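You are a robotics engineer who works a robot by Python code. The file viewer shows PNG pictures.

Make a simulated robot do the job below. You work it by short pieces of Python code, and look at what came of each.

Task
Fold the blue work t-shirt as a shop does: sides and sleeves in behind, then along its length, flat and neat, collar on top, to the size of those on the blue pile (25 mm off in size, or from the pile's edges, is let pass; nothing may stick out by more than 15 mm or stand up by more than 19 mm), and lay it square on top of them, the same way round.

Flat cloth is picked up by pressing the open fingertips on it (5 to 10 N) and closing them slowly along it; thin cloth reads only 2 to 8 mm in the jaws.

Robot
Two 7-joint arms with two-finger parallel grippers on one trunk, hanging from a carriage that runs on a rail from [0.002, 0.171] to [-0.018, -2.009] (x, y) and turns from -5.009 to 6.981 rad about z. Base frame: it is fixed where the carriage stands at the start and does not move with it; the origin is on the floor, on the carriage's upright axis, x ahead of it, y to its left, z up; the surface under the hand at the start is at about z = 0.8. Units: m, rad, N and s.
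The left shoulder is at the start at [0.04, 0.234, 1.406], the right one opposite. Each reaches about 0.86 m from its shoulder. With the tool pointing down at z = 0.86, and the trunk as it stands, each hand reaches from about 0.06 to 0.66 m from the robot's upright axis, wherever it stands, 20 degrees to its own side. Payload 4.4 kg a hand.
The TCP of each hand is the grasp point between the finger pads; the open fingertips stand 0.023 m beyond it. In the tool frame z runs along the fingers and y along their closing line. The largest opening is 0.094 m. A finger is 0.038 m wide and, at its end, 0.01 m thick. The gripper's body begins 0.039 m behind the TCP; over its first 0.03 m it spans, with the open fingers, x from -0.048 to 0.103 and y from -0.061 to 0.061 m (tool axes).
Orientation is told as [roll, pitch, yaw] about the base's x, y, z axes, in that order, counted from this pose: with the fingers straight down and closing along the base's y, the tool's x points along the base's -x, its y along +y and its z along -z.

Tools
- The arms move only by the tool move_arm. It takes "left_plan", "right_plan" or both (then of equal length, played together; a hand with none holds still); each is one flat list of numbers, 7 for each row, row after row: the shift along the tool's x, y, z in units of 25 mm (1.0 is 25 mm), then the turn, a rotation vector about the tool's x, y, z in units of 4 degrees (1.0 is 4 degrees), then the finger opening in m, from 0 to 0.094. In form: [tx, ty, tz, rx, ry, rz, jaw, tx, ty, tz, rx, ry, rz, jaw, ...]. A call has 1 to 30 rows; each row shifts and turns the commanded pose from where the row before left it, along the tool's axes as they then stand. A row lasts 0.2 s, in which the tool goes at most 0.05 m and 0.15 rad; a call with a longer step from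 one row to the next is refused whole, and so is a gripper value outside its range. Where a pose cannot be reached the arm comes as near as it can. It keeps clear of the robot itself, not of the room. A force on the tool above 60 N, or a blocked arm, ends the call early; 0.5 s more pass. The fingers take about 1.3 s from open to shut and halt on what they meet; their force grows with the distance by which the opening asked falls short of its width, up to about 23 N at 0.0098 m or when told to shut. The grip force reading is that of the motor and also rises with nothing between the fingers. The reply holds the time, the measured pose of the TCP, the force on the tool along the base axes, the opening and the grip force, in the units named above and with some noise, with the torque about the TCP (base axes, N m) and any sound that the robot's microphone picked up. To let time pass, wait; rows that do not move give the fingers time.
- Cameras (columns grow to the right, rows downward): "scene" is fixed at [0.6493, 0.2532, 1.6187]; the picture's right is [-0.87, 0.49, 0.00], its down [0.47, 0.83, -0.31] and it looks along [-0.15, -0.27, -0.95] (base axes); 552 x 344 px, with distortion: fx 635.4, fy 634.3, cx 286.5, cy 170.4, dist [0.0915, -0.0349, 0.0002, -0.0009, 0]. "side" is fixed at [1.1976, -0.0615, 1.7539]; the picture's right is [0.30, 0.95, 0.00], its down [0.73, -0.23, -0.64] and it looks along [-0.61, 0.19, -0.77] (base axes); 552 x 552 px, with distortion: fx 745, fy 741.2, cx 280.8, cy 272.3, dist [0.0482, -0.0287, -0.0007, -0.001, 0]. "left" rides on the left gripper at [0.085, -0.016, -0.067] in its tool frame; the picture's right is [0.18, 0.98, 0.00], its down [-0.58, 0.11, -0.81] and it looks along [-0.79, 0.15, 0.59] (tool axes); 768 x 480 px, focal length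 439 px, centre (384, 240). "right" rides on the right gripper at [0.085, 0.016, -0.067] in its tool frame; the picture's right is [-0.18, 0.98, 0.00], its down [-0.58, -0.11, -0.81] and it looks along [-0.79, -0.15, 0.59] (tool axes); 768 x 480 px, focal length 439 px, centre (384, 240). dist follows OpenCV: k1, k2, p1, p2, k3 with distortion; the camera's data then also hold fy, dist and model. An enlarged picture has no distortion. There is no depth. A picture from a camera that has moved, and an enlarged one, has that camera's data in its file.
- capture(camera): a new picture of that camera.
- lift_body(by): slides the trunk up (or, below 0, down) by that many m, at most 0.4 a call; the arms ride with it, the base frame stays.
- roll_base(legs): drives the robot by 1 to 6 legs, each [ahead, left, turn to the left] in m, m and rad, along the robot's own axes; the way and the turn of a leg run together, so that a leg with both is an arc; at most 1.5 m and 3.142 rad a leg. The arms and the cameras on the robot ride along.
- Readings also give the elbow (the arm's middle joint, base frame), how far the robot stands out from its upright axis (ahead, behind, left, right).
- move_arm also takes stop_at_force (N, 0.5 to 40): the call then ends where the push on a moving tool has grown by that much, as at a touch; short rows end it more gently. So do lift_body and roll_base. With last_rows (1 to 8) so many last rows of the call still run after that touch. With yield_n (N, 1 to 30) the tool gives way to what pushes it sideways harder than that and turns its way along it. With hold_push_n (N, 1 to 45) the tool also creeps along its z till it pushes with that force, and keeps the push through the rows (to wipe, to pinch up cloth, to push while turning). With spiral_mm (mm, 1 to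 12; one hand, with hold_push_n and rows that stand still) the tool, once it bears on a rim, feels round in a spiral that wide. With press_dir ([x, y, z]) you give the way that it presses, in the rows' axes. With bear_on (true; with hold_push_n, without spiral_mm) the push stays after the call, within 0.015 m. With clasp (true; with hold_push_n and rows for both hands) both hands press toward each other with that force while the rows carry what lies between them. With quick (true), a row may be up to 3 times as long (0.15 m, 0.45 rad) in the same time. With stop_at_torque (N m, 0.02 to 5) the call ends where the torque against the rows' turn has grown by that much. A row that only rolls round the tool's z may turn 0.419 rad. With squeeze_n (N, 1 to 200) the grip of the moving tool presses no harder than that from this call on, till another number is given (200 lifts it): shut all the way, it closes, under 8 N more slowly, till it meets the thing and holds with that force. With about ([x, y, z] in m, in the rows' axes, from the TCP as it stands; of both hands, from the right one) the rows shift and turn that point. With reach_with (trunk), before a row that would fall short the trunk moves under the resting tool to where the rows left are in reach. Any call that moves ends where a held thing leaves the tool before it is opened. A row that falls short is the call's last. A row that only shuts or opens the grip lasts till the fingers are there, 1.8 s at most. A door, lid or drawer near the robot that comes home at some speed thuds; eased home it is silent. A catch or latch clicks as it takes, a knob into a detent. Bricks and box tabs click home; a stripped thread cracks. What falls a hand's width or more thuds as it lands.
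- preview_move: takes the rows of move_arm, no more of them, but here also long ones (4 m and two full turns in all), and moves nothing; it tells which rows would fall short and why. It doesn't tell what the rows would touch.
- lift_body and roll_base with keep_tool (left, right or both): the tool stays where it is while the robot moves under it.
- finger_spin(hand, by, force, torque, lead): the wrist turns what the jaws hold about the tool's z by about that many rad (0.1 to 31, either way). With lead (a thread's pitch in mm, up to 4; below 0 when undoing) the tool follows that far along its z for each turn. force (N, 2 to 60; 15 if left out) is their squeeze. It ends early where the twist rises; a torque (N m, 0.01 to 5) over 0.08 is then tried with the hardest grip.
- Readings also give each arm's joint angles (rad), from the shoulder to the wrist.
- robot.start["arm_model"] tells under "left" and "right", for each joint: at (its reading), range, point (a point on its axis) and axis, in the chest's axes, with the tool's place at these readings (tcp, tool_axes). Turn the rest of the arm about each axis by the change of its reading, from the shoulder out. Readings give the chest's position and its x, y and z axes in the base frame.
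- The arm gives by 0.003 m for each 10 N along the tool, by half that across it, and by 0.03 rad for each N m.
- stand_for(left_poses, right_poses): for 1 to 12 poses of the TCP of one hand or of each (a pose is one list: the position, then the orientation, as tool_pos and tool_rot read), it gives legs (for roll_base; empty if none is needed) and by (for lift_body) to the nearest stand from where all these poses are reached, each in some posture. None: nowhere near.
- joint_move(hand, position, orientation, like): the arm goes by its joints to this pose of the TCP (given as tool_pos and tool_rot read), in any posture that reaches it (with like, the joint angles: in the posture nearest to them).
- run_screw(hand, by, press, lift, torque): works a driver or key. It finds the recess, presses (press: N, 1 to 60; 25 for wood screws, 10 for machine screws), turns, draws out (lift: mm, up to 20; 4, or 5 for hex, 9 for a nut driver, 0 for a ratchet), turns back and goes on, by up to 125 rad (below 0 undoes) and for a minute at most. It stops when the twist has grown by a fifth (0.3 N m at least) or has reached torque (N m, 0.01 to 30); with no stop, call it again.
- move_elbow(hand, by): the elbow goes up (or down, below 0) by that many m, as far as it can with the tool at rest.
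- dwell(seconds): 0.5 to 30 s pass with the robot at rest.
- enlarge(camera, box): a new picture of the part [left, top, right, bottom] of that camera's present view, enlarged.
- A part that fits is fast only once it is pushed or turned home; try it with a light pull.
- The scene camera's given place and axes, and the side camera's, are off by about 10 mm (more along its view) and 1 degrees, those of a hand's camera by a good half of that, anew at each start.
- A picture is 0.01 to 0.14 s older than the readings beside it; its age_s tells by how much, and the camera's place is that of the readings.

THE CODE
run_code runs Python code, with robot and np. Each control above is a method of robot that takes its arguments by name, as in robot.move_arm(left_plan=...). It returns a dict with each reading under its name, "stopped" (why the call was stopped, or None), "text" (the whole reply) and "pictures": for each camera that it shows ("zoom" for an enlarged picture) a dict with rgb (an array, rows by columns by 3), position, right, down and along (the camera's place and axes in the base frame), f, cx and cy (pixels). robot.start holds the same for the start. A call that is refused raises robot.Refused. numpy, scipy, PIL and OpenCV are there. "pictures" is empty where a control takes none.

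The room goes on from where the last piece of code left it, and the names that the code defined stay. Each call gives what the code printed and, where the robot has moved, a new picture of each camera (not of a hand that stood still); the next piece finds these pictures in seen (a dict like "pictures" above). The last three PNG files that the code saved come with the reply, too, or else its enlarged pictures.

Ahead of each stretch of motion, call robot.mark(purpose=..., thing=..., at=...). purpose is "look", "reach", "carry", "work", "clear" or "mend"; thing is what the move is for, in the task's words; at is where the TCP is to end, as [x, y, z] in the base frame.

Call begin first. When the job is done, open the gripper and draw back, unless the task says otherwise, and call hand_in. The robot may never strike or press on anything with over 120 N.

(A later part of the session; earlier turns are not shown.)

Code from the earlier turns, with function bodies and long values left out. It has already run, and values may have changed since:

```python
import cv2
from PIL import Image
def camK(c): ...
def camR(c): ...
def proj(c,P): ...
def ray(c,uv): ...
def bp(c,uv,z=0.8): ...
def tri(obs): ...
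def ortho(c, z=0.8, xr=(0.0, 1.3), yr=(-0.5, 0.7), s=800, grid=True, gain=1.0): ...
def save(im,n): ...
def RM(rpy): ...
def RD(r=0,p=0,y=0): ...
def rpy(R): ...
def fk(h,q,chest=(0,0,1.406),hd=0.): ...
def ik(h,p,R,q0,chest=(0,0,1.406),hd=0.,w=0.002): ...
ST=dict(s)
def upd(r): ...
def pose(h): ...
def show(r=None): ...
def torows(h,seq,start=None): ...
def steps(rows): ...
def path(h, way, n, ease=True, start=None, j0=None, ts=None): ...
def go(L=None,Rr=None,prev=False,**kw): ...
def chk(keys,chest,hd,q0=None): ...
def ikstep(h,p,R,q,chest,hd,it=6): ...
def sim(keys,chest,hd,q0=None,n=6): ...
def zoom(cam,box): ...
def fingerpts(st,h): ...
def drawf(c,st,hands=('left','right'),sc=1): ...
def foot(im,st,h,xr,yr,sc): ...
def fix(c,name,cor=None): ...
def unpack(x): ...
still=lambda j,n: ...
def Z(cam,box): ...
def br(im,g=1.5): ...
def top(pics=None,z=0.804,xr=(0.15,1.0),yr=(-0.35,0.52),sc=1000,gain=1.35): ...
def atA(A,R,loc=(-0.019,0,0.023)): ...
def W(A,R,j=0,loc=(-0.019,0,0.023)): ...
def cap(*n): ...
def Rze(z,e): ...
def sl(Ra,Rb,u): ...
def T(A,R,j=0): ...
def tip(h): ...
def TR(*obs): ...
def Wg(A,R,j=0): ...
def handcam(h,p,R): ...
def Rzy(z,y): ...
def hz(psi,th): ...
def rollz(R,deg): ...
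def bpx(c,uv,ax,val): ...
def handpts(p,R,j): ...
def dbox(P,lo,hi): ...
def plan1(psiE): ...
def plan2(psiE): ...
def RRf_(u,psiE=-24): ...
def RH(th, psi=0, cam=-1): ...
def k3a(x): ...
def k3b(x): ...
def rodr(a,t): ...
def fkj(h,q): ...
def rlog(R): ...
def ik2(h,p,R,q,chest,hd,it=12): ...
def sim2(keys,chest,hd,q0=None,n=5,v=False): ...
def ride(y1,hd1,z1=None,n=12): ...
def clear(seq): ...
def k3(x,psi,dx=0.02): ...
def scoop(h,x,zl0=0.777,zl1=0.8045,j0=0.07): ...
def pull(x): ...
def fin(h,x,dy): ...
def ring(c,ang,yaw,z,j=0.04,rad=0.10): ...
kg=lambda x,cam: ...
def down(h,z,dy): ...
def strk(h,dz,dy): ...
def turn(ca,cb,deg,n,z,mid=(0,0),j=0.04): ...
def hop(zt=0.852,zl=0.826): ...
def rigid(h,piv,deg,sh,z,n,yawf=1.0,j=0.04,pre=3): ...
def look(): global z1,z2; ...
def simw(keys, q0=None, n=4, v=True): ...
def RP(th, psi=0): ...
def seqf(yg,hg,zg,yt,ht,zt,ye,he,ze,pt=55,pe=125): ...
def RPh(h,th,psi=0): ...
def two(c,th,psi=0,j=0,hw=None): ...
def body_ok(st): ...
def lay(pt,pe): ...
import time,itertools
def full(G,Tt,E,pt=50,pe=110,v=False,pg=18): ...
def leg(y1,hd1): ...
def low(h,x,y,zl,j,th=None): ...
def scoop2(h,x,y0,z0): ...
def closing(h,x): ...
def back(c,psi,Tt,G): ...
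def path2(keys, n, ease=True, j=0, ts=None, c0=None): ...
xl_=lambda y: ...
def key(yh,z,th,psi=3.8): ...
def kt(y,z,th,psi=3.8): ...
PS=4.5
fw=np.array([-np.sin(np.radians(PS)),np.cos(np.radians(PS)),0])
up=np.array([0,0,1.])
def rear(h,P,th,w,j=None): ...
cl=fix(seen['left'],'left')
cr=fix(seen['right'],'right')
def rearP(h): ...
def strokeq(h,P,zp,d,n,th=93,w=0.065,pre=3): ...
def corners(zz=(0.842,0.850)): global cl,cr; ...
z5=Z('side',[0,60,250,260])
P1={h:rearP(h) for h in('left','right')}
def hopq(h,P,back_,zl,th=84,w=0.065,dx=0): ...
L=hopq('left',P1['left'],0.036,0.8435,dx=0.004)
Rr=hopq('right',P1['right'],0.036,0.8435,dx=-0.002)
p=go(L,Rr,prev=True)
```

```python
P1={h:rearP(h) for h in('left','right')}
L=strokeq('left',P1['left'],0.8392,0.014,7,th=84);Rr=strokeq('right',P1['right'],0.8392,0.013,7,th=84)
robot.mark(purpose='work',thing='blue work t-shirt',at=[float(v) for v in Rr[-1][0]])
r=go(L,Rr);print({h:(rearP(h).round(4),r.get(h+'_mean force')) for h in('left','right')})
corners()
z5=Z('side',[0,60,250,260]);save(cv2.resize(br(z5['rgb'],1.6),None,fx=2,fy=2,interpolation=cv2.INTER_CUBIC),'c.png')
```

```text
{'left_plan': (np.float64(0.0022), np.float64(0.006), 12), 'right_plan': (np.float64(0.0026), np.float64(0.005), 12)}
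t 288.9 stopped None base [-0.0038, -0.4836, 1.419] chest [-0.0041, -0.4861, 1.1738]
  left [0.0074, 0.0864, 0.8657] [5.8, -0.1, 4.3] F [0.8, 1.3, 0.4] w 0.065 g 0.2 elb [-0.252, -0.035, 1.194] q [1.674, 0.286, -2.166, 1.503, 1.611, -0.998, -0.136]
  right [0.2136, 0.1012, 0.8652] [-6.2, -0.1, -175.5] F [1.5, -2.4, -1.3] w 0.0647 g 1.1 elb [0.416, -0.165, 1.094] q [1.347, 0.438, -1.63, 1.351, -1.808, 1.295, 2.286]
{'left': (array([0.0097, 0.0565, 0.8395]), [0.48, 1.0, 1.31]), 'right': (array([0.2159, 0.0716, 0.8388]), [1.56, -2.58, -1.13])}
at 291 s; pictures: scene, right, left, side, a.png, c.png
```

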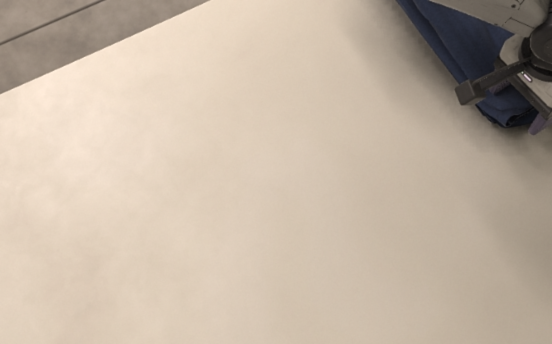

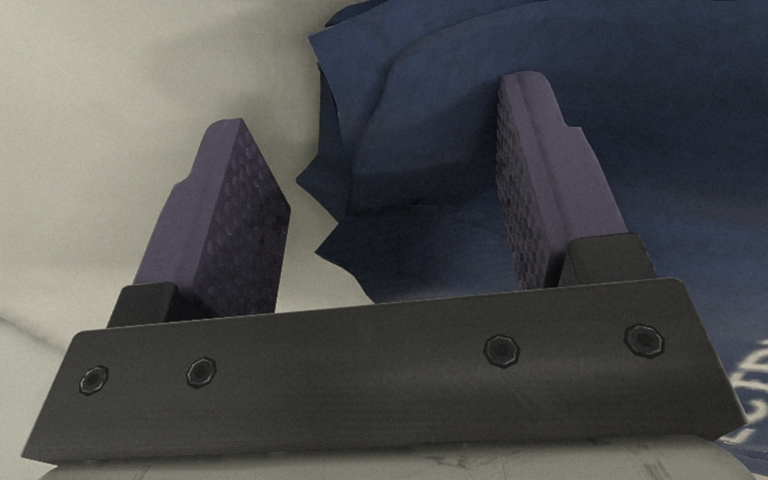

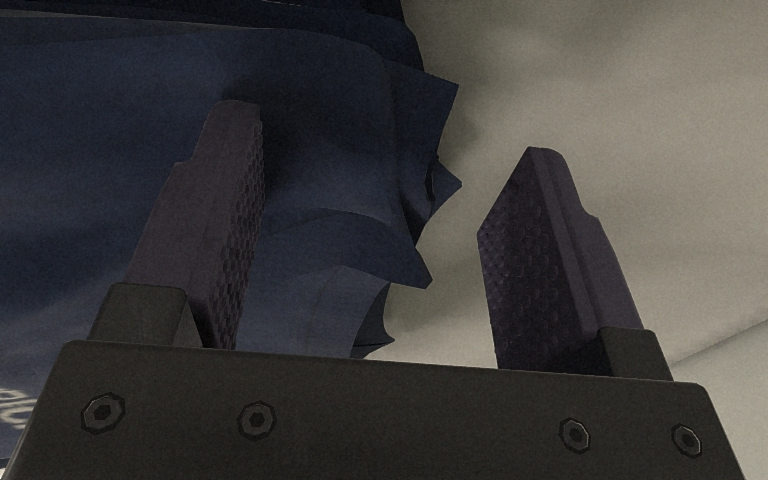

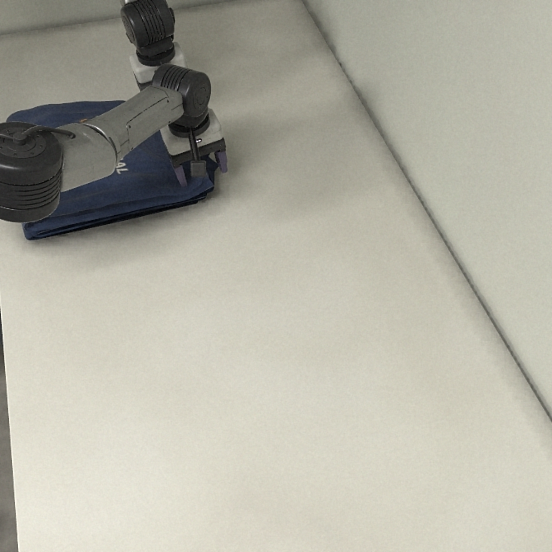

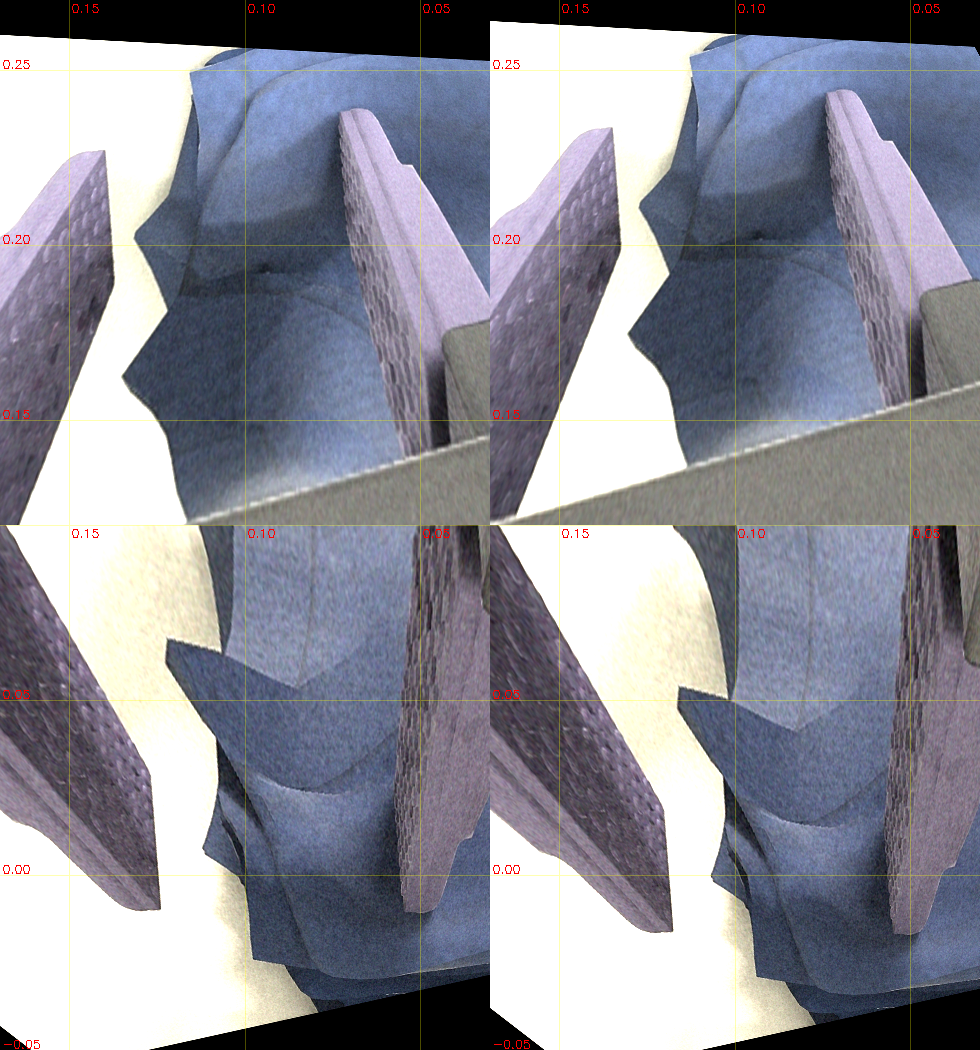

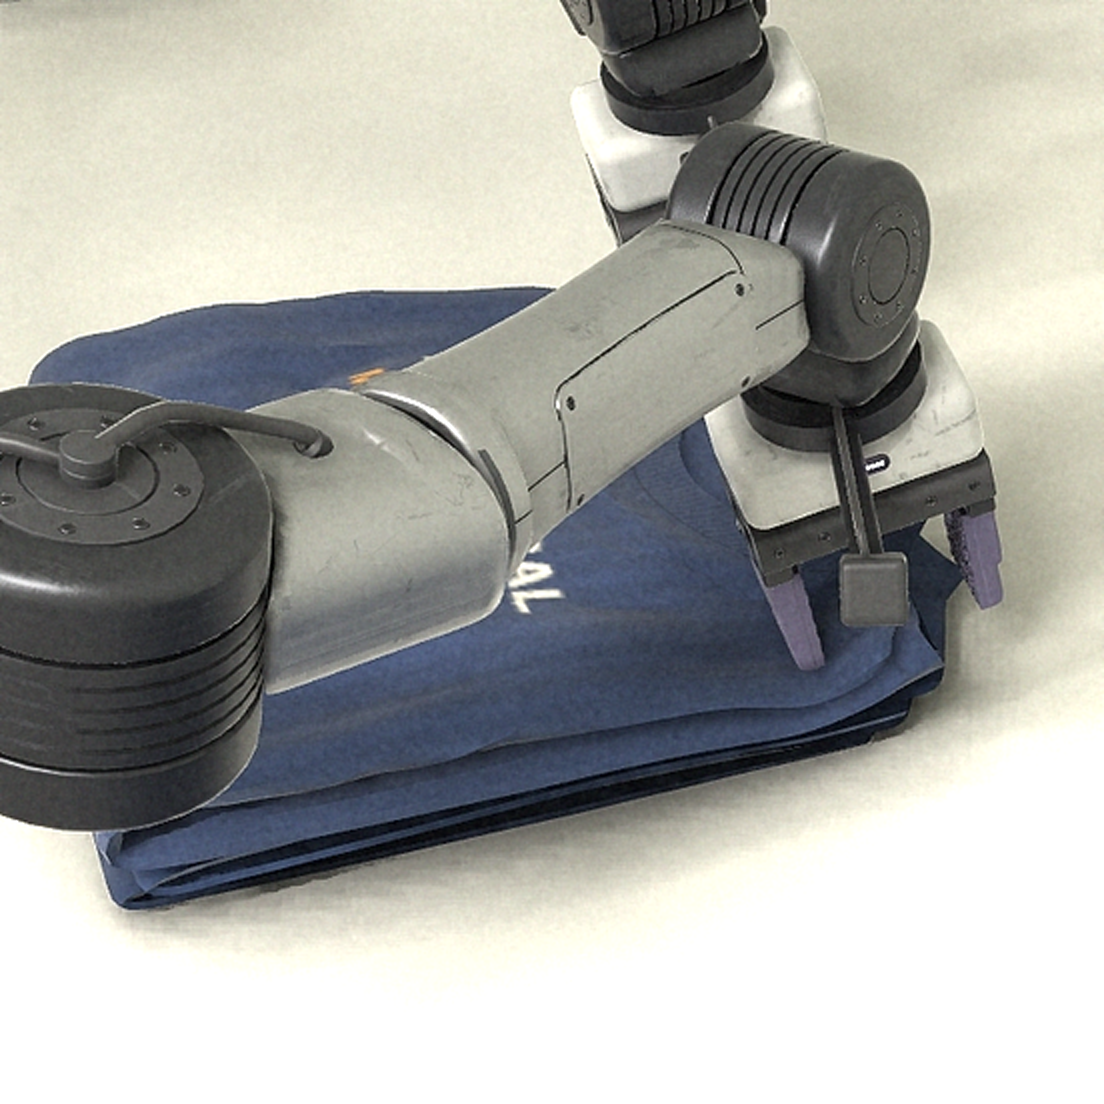

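```python
P1={h:rearP(h) for h in('left','right')}
L,Rr=[[rear(h,(P1[h][0],P1[h][1],z),84,0.065) for z in(0.837,0.835,0.833,0.8315,0.8315,0.8315,0.8315)] for h in('left','right')]
robot.mark(purpose='work',thing='blue work t-shirt',at=[float(v) for v in Rr[-1][0]])
r=go(L,Rr);print({h:(rearP(h).round(4),r.get(h+'_mean force')) for h in('left','right')})
z5=Z('side',[100,120,250,240]);save(cv2.resize(br(z5['rgb'],1.8),None,fx=1.6,fy=1.6,interpolation=cv2.INTER_CUBIC),'c.png')
```

```text
{'left_plan': (np.float64(0.0024), np.float64(0.006), 7), 'right_plan': (np.float64(0.002), np.float64(0.004), 7)}
t 293.0 stopped None base [-0.0038, -0.4836, 1.419] chest [-0.004, -0.4858, 1.1739]
  left [0.0081, 0.0866, 0.8594] [5.8, 0.3, 4.7] F [0.5, 0.1, 6.3] w 0.065 g 0.4 elb [-0.249, -0.035, 1.189] q [1.662, 0.279, -2.169, 1.491, 1.604, -0.998, -0.126]
  right [0.2129, 0.1017, 0.8592] [-5.9, -0.2, -175.4] F [1.7, -3.1, 2.1] w 0.0647 g 0.0 elb [0.414, -0.164, 1.09] q [1.337, 0.433, -1.632, 1.337, -1.808, 1.29, 2.278]
{'left': (array([0.0104, 0.0567, 0.8332]), [0.34, 0.06, 6.28]), 'right': (array([0.2152, 0.072 , 0.833 ]), [1.7, -3.05, 2.17])}
at 294 s; pictures: scene, right, left, side, c.png
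```

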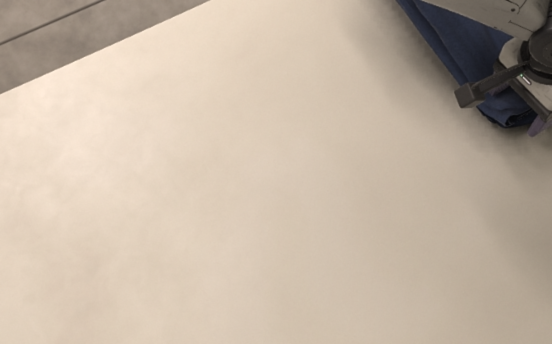

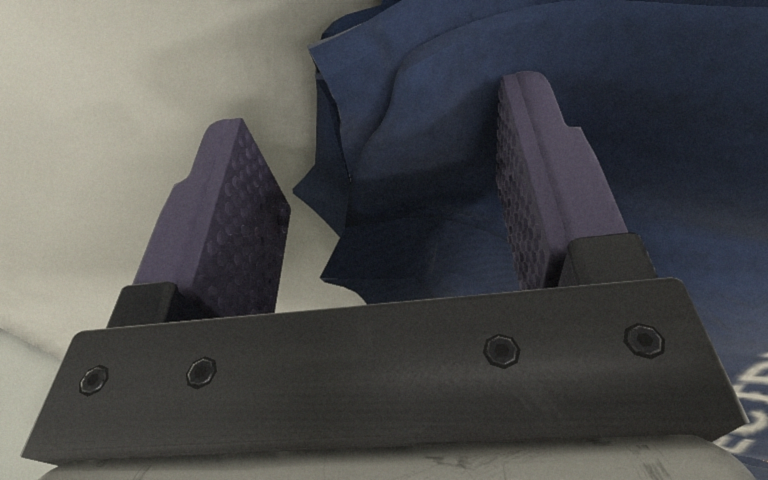

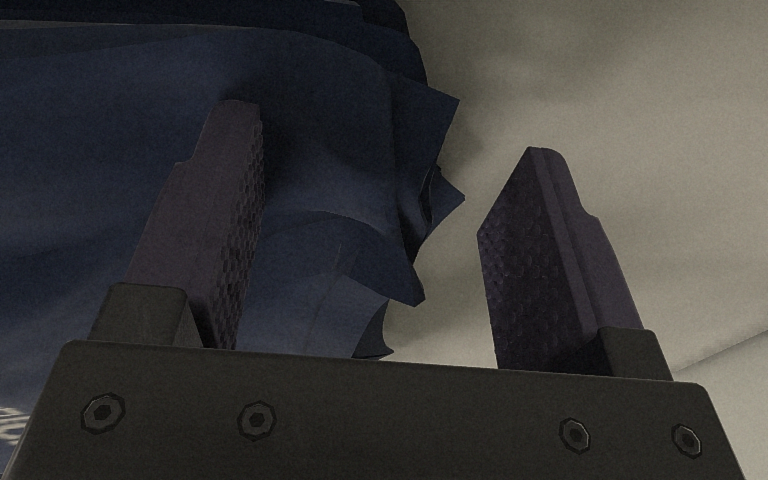

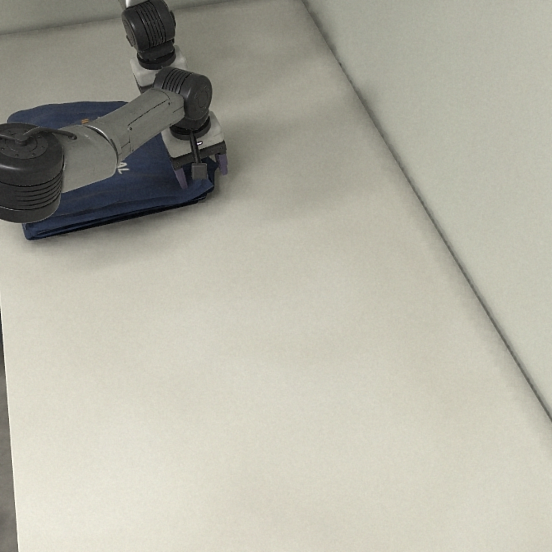

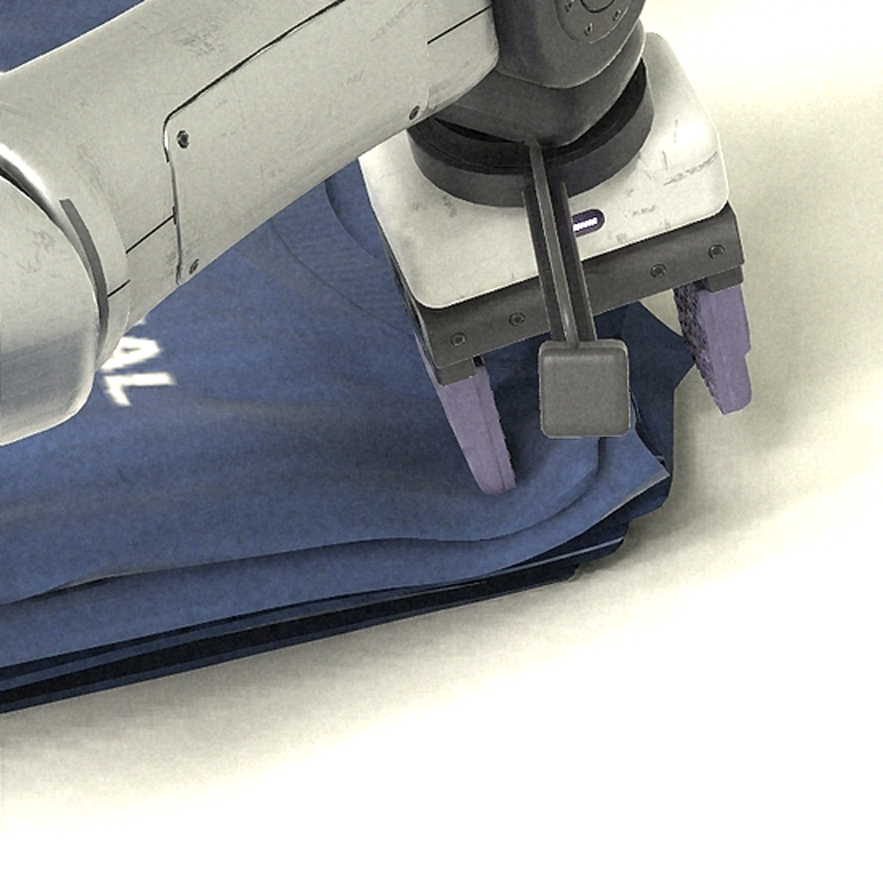

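```python
P1={h:rearP(h) for h in('left','right')}
Rr=strokeq('right',P1['right'],0.8322,0.011,6,th=84,pre=1)
robot.mark(purpose='work',thing='blue work t-shirt',at=[float(v) for v in Rr[-1][0]])
corners((0.832,0.842));import shutil;A0=np.array(Image.open('a.png'))
r=go(None,Rr);print({h:(rearP(h).round(4),r.get(h+'_mean force')) for h in('left','right')})
corners((0.832,0.842));A1=np.array(Image.open('a.png'));save(np.vstack([A0[:525],A1[:525]]),'a.png')
z5=Z('side',[100,120,250,240]);save(cv2.resize(br(z5['rgb'],1.8),None,fx=1.6,fy=1.6,interpolation=cv2.INTER_CUBIC),'c.png')
```

```text
{'right_plan': (np.float64(0.0018), np.float64(0.004), 9)}
t 297.5 stopped None base [-0.0038, -0.4836, 1.419] chest [-0.004, -0.4861, 1.1738]
  left [0.0078, 0.0861, 0.8584] [6.0, 0.3, 4.8] F [1.9, 1.0, 3.3] w 0.065 g 0.1 elb [-0.249, -0.035, 1.189] q [1.662, 0.279, -2.171, 1.492, 1.6, -0.997, -0.122]
  right [0.2124, 0.1117, 0.8573] [-5.8, -0.1, -175.4] F [0.5, -3.2, 0.1] w 0.065 g 0.4 elb [0.406, -0.16, 1.089] q [1.335, 0.407, -1.627, 1.281, -1.801, 1.286, 2.246]
{'left': (array([0.0102, 0.0563, 0.8321]), [2.02, 0.99, 3.42]), 'right': (array([0.2148, 0.0818, 0.8311]), [0.55, -3.09, 0.05])}
at 300 s; pictures: scene, right, side, a.png, c.png
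```

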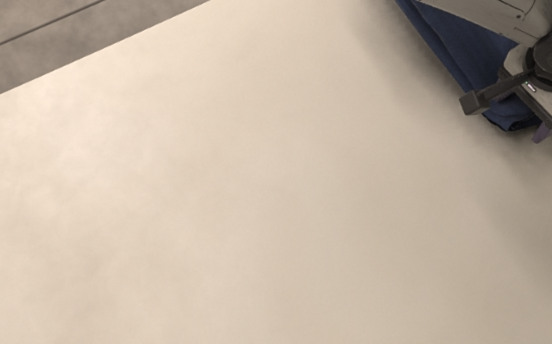

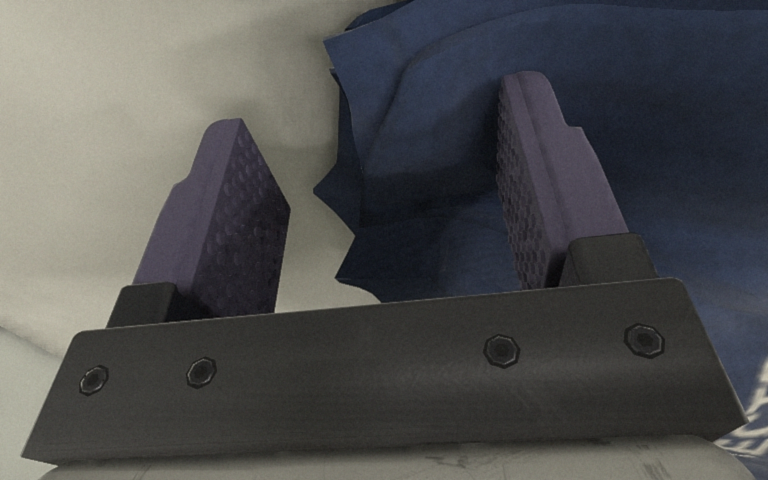

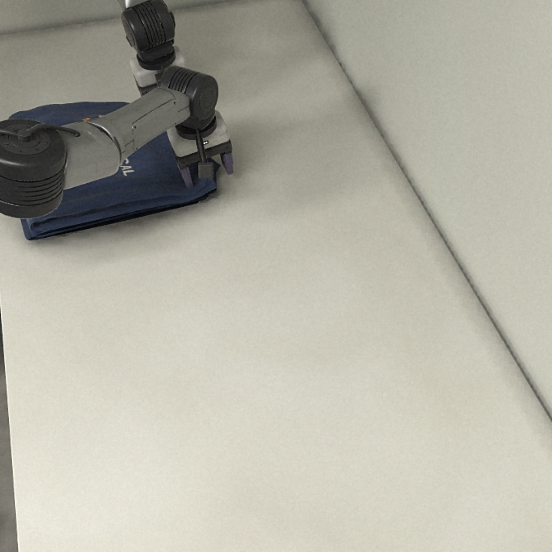

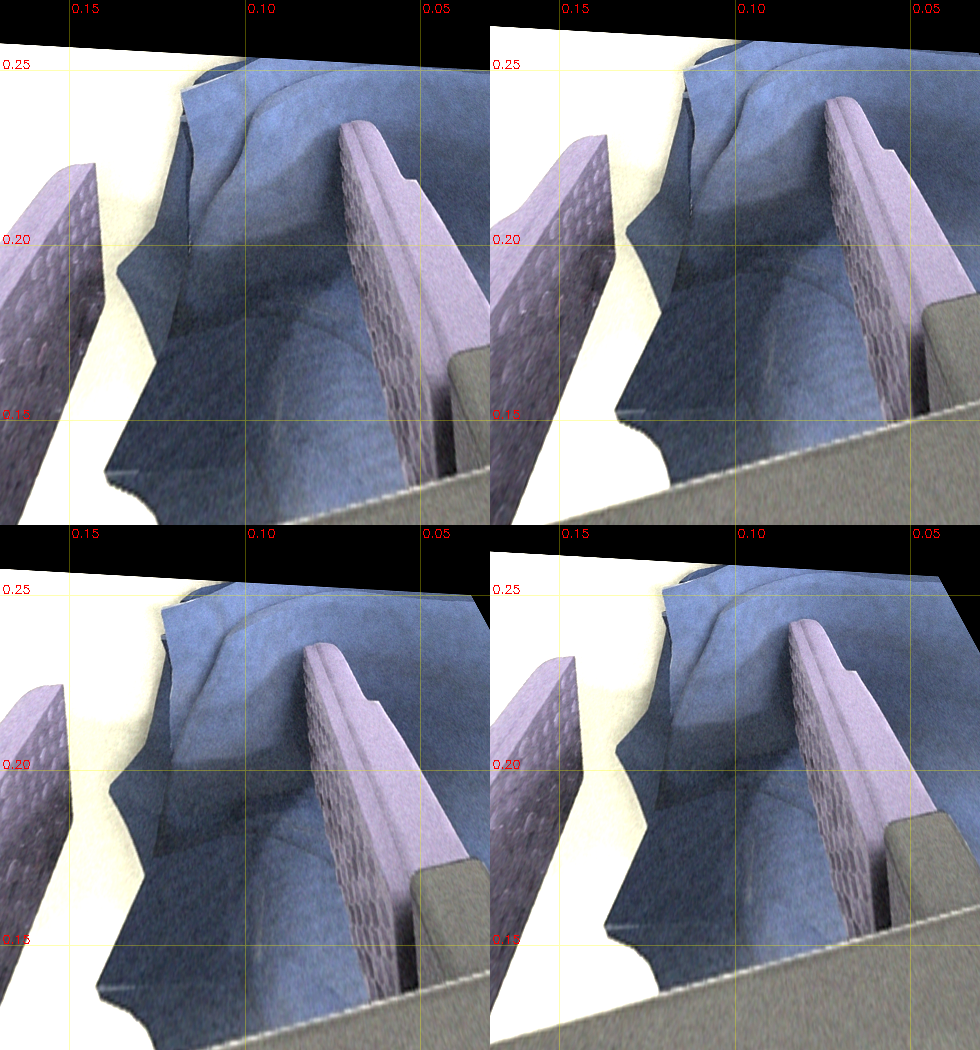

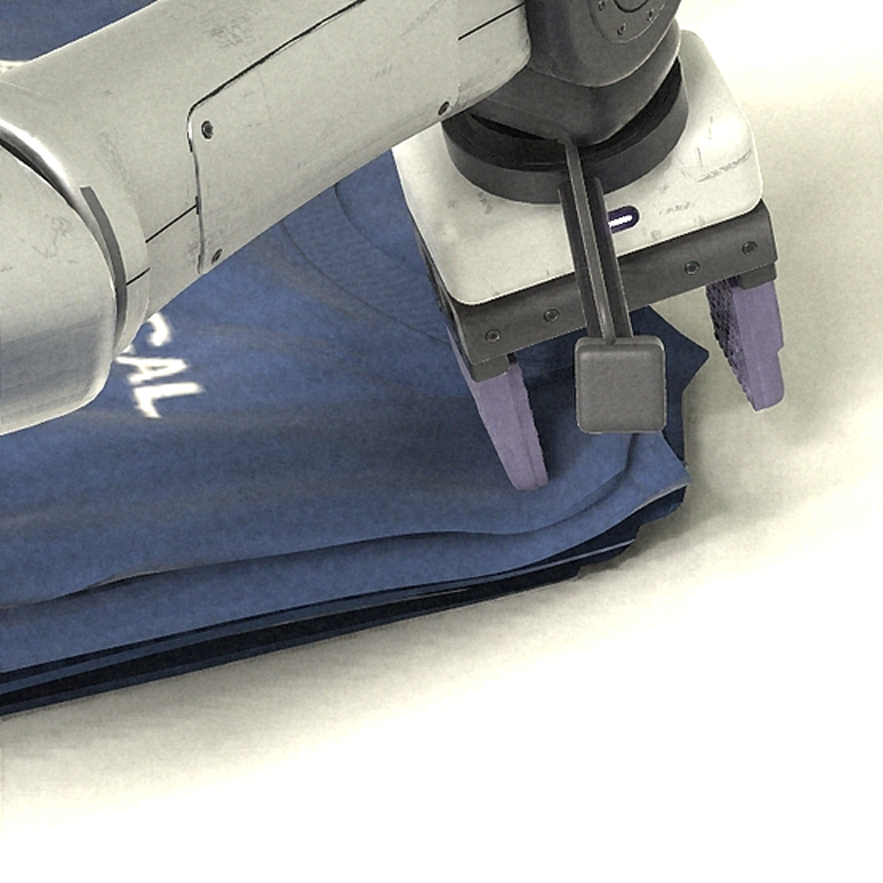

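```python
print(ST['time_s'],{h:rearP(h).round(4) for h in('left','right')})
P1={h:rearP(h) for h in('left','right')}
Pb=P1['right']-fw*0.007;Pb[2]=0.8318
Rr=[rear('right',P1['right']*(1-u)+Pb*u,84,0.065) for u in (0.3,0.65,1,1)]
L=[rear('left',P1['left'],84,0.065)]*4
Rr+=path('right',[rear('right',Pb+up*0.025,85,0.065),rear('right',Pb+up*0.065+fw*0.004,90,0.065)],8,start=Rr[-1][:2],j0=0.065)
L+=path('left',[rear('left',P1['left']+up*0.025,85,0.065),rear('left',P1['left']+up*0.065+fw*0.004,90,0.065)],8,start=L[-1][:2],j0=0.065)
robot.mark(purpose='clear',thing='blue work t-shirt',at=[float(v) for v in Rr[-1][0]])
r=go(L,Rr)
corners((0.838,0.848))
z5=Z('side',[0,60,250,260]);save(cv2.resize(br(z5['rgb'],1.6),None,fx=2,fy=2,interpolation=cv2.INTER_CUBIC),'c.png')
```

```text
297.5 {'left': array([0.0102, 0.0563, 0.8321]), 'right': array([0.2148, 0.0818, 0.8311])}
{'left_plan': (np.float64(0.0096), np.float64(0.022), 12), 'right_plan': (np.float64(0.0096), np.float64(0.022), 12)}
t 303.2 stopped None base [-0.0038, -0.4836, 1.419] chest [-0.0041, -0.4858, 1.1725]
  left [0.0069, 0.0933, 0.9193] [-0.2, -0.1, 4.2] F [0.3, 2.4, -1.0] w 0.065 g 0.1 elb [-0.262, -0.038, 1.214] q [1.728, 0.314, -2.086, 1.464, 1.791, -1.129, -0.281]
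  right [0.2121, 0.112, 0.9194] [-0.7, 0.2, -175.4] F [-0.2, -1.6, -2.7] w 0.0645 g 0.1 elb [0.404, -0.151, 1.124] q [1.44, 0.398, -1.613, 1.276, -1.67, 1.44, 2.222]
at 303 s; pictures: scene, right, left, side, a.png, c.png
```

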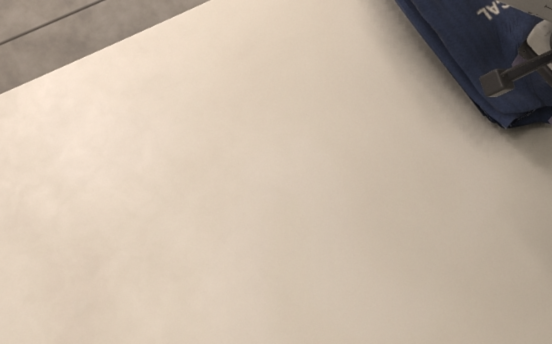

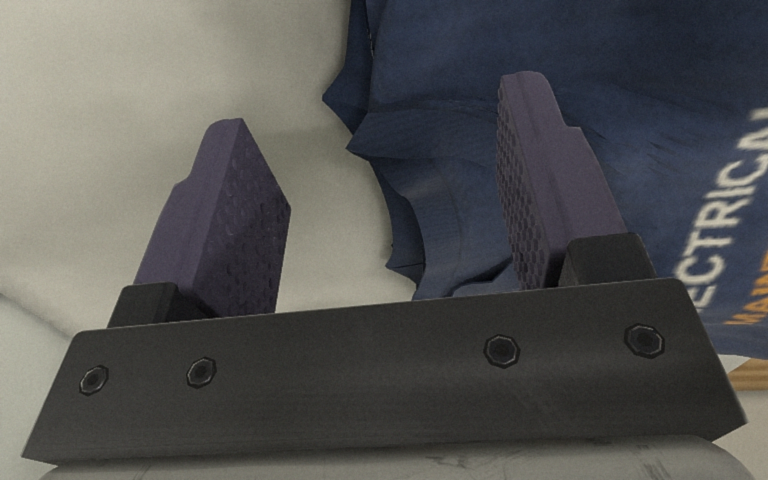

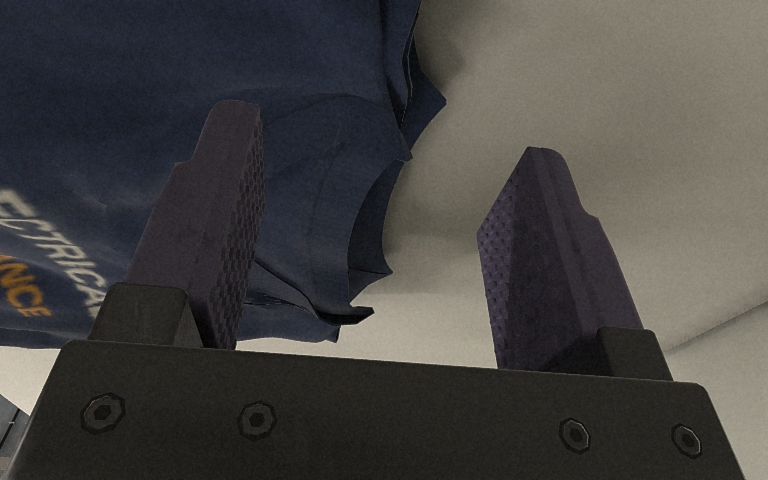

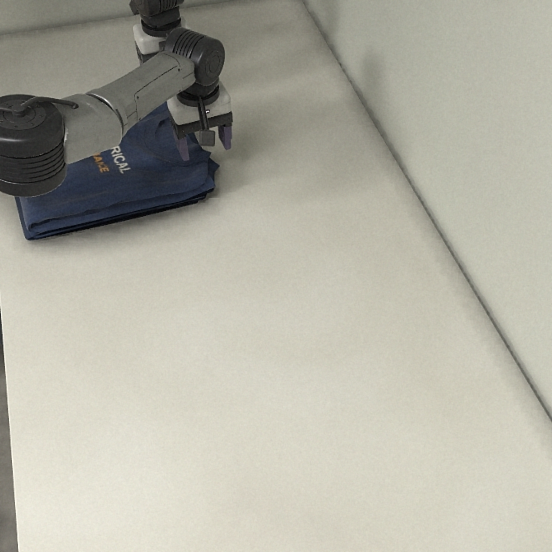

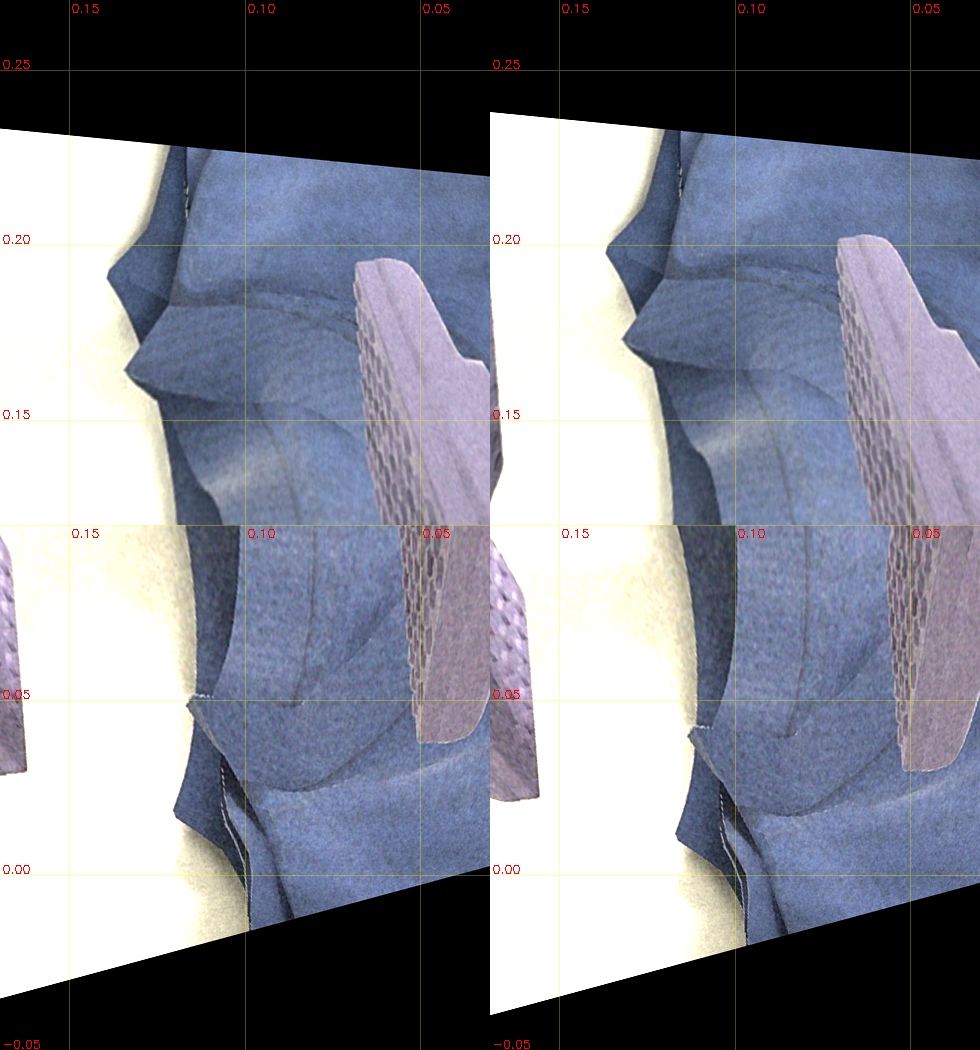

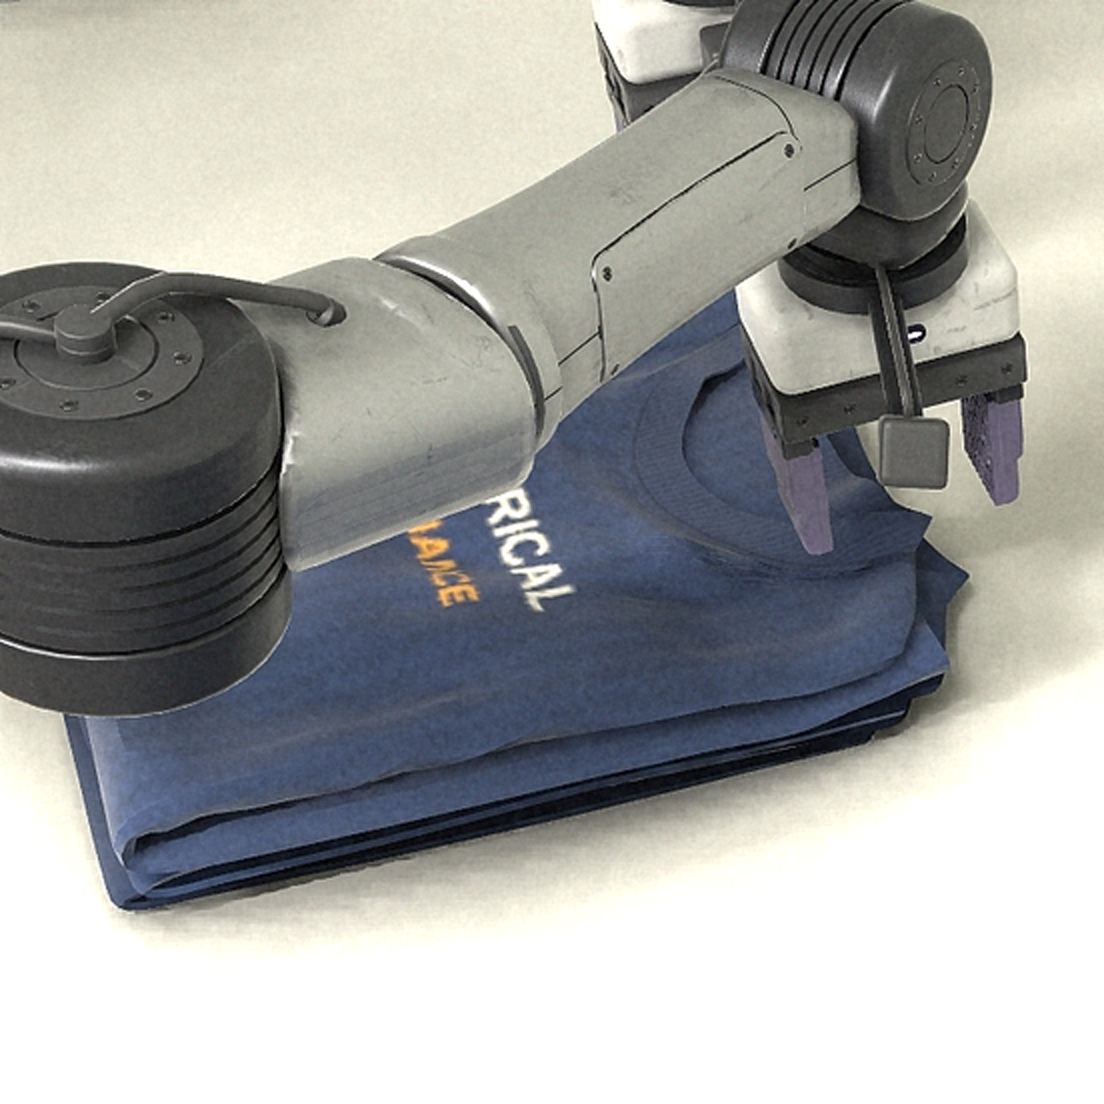

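```python
zs_=Z('side',[150,120,240,210]);zc=Z('scene',[452,50,552,150]);zl=Z('left',[230,0,480,360]);zr=Z('right',[300,0,560,310])
def up2(z,g,f=1.7): return cv2.resize(br(z['rgb'],g),None,fx=f,fy=f,interpolation=cv2.INTER_CUBIC)
print(zs_['rgb'].shape,zc['rgb'].shape)
save(np.hstack([br(zs_['rgb'],2.0),cv2.resize(br(zc['rgb'],2.2),(int(552*zc['rgb'].shape[1]/zc['rgb'].shape[0]),552))]),'a.png')
save(br(zl['rgb'],2.8),'b.png');save(br(zr['rgb'],2.4),'c.png')
```

```text
(552, 552, 3) (347, 552, 3)
at 303 s; pictures: a.png, b.png, c.png
```

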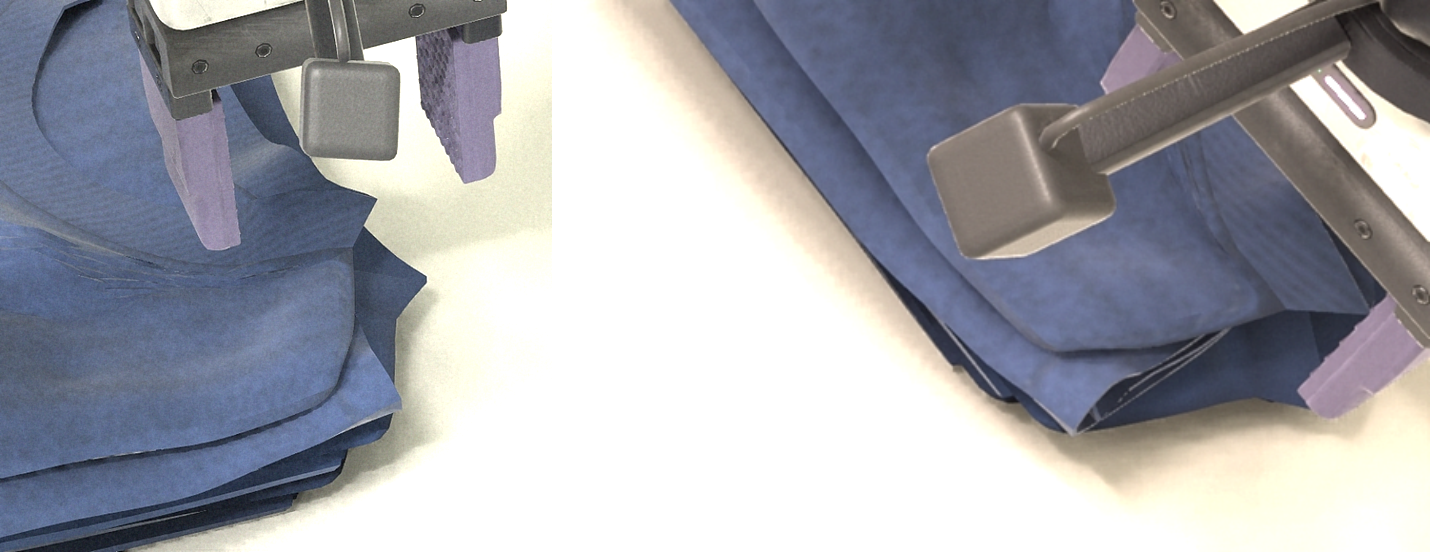

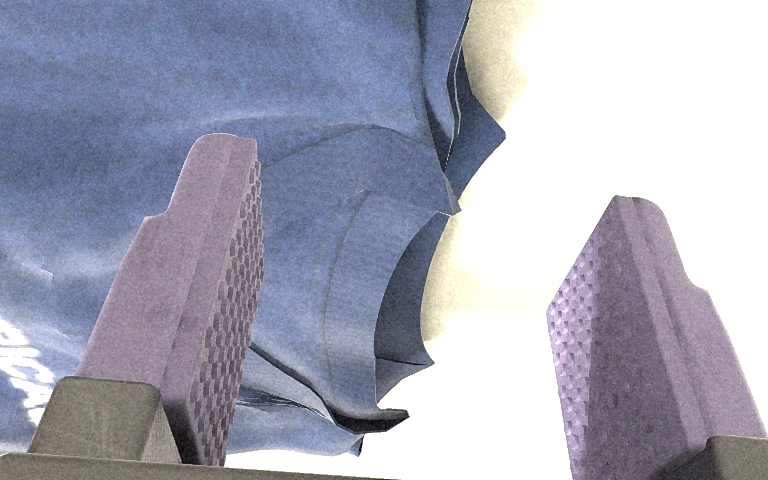

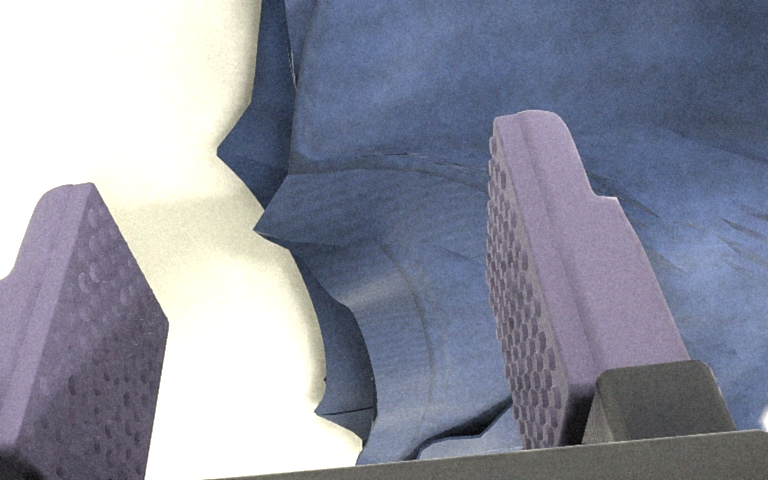

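```python
f_=552/347
sc_=lambda u,v:((u-552)/f_,v/f_)
print('my neck +x',TR((zs_,(377,199)),(zr,(253,231)),(zl,(408,414))))
print('my neck +x (side,right,scene)',TR((zs_,(377,199)),(zr,(253,231)),(zc,sc_(1370,311))))
print('pile neck +x',TR((zs_,(427,279)),(zr,(217,151)),(zl,(433,364))))
print('pile neck -x',TR((zl,(505,135)),(zr,(315,412))))
print('hem corner +x',TR((zs_,(401,407)),(zc,sc_(1074,433)),(zl,(360,456))))
print('hem corner +x',TR((zs_,(401,407)),(zc,sc_(1074,433))))
print('shoulder corner +x',TR((zs_,(325,402)),(zc,sc_(1045,350))))
print('neck base +x',TR((zs_,(352,248)),(zr,(287,176))))
for z in (0.84,0.85,0.86): print('my neck -x',z,bp(zl,(458,211),z).round(4))
z5=Z('side',[0,170,70,250]);save(br(z5['rgb'],1.8),'a.png')
```

```text
my neck +x ([0.1734, 0.1311, 0.8487], [[-0.3, -0.0], [3.3, -1.4], [1.8, 0.6]])
my neck +x (side,right,scene) ([0.1791, 0.1303, 0.8546], [[0.2, -2.2], [1.6, -2.8], [0.6, 0.5]])
pile neck +x ([0.1761, 0.1442, 0.8159], [[0.5, 0.0], [1.5, -0.3], [0.3, 0.2]])
pile neck -x ([0.0315, 0.1287, 0.8167], [[2.8, 1.0], [2.0, -0.7]])
hem corner +x ([0.2507, 0.1191, 0.8389], [[1.7, -2.7], [-1.3, 0.6], [-1.0, -0.7]])
hem corner +x ([0.2487, 0.1187, 0.8361], [[-0.6, 0.1], [0.1, 0.3]])
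shoulder corner +x ([0.2438, 0.0979, 0.839], [[0.4, 0.7], [0.2, -0.5]])
neck base +x ([0.1847, 0.1209, 0.8417], [[1.6, 0.1], [2.2, 0.2]])
my neck -x 0.84 [[0.0474 0.1156 0.84  ]]
my neck -x 0.85 [[0.0386 0.1124 0.85  ]]
my neck -x 0.86 [[0.0298 0.1092 0.86  ]]
at 303 s; pictures: a.png
```

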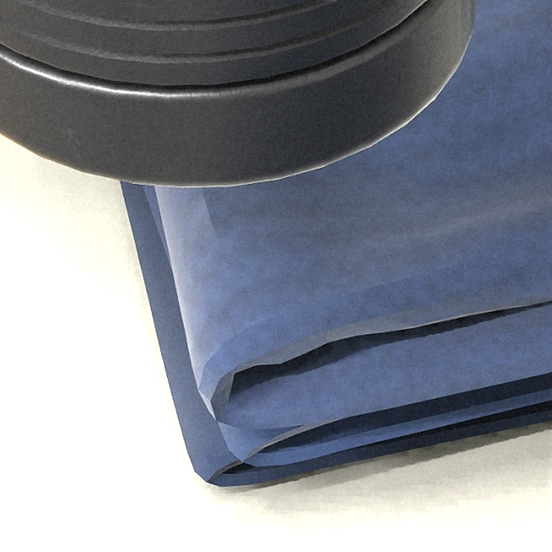

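```python
def RN(h,th,tilt=12): return rodr(fw,np.radians(tilt if h=='right' else -tilt))@RPh(h,th,PS)
def lowN(h,P,th,w,j=None,tilt=12):
    R_=RN(h,th,tilt);y=R_[:,1];y=y if y@fw<0 else -y   # toward the upper finger
    return T(np.array(P)+y*w/2,R_,w if j is None else j)
NP={'left':np.array([0.040,0.107,0.836]),'right':np.array([0.176,0.117,0.836])}
out=[]
for th in (128,135,142):
  out=[]
  for ye,he in itertools.product((-0.44,-0.40,-0.36,-0.32,-0.28),(1.419,1.55)):
    E=(ye,he,1.1725)
    kk=lambda d,dz,w,t=th:tuple(lowN(h,NP[h]+fw*d+up*dz,t,w) for h in('left','right'))
    s2,w=simw([E+(None,None),E+kk(0.05,0.03,0.045,110),E+kk(0.035,0,0.045),E+kk(0,0,0.045),E+kk(0.015,0.035,0.003),E+kk(0.02,0.008,0.003),E+kk(0.05,0.005,0.03),E+kk(0.06,0.06,0.05,105)],n=4,v=False);out.append((round(float(w[1]-5*w[0]),3),E[:2],w))
  out.sort(key=lambda r:-r[0]);print(th,*out[:4],sep='\n  ')
```

```text
128
  (0.366, (-0.28, 1.55), array([ 0.   ,  0.366,  0.135, -0.32 ]))
  (0.322, (-0.32, 1.55), array([ 0.   ,  0.322,  0.097, -0.316]))
  (0.322, (-0.28, 1.419), array([ 0.   ,  0.322,  0.166, -0.304]))
  (0.281, (-0.32, 1.419), array([ 0.   ,  0.281,  0.127, -0.301]))
135
  (0.288, (-0.28, 1.55), array([ 0.   ,  0.288,  0.135, -0.32 ]))
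  (0.248, (-0.28, 1.419), array([ 0.   ,  0.248,  0.166, -0.304]))
  (0.243, (-0.32, 1.55), array([ 0.   ,  0.243,  0.097, -0.316]))
  (0.214, (-0.32, 1.419), array([ 0.   ,  0.214,  0.127, -0.3  ]))
142
  (0.223, (-0.28, 1.55), array([ 0.   ,  0.223,  0.135, -0.32 ]))
  (0.201, (-0.28, 1.419), array([ 0.   ,  0.201,  0.166, -0.303]))
  (0.193, (-0.32, 1.55), array([ 0.   ,  0.193,  0.097, -0.316]))
  (0.176, (-0.32, 1.419), array([ 0.   ,  0.176,  0.127, -0.301]))
at 303 s; pictures: none, as the robot has not moved
```

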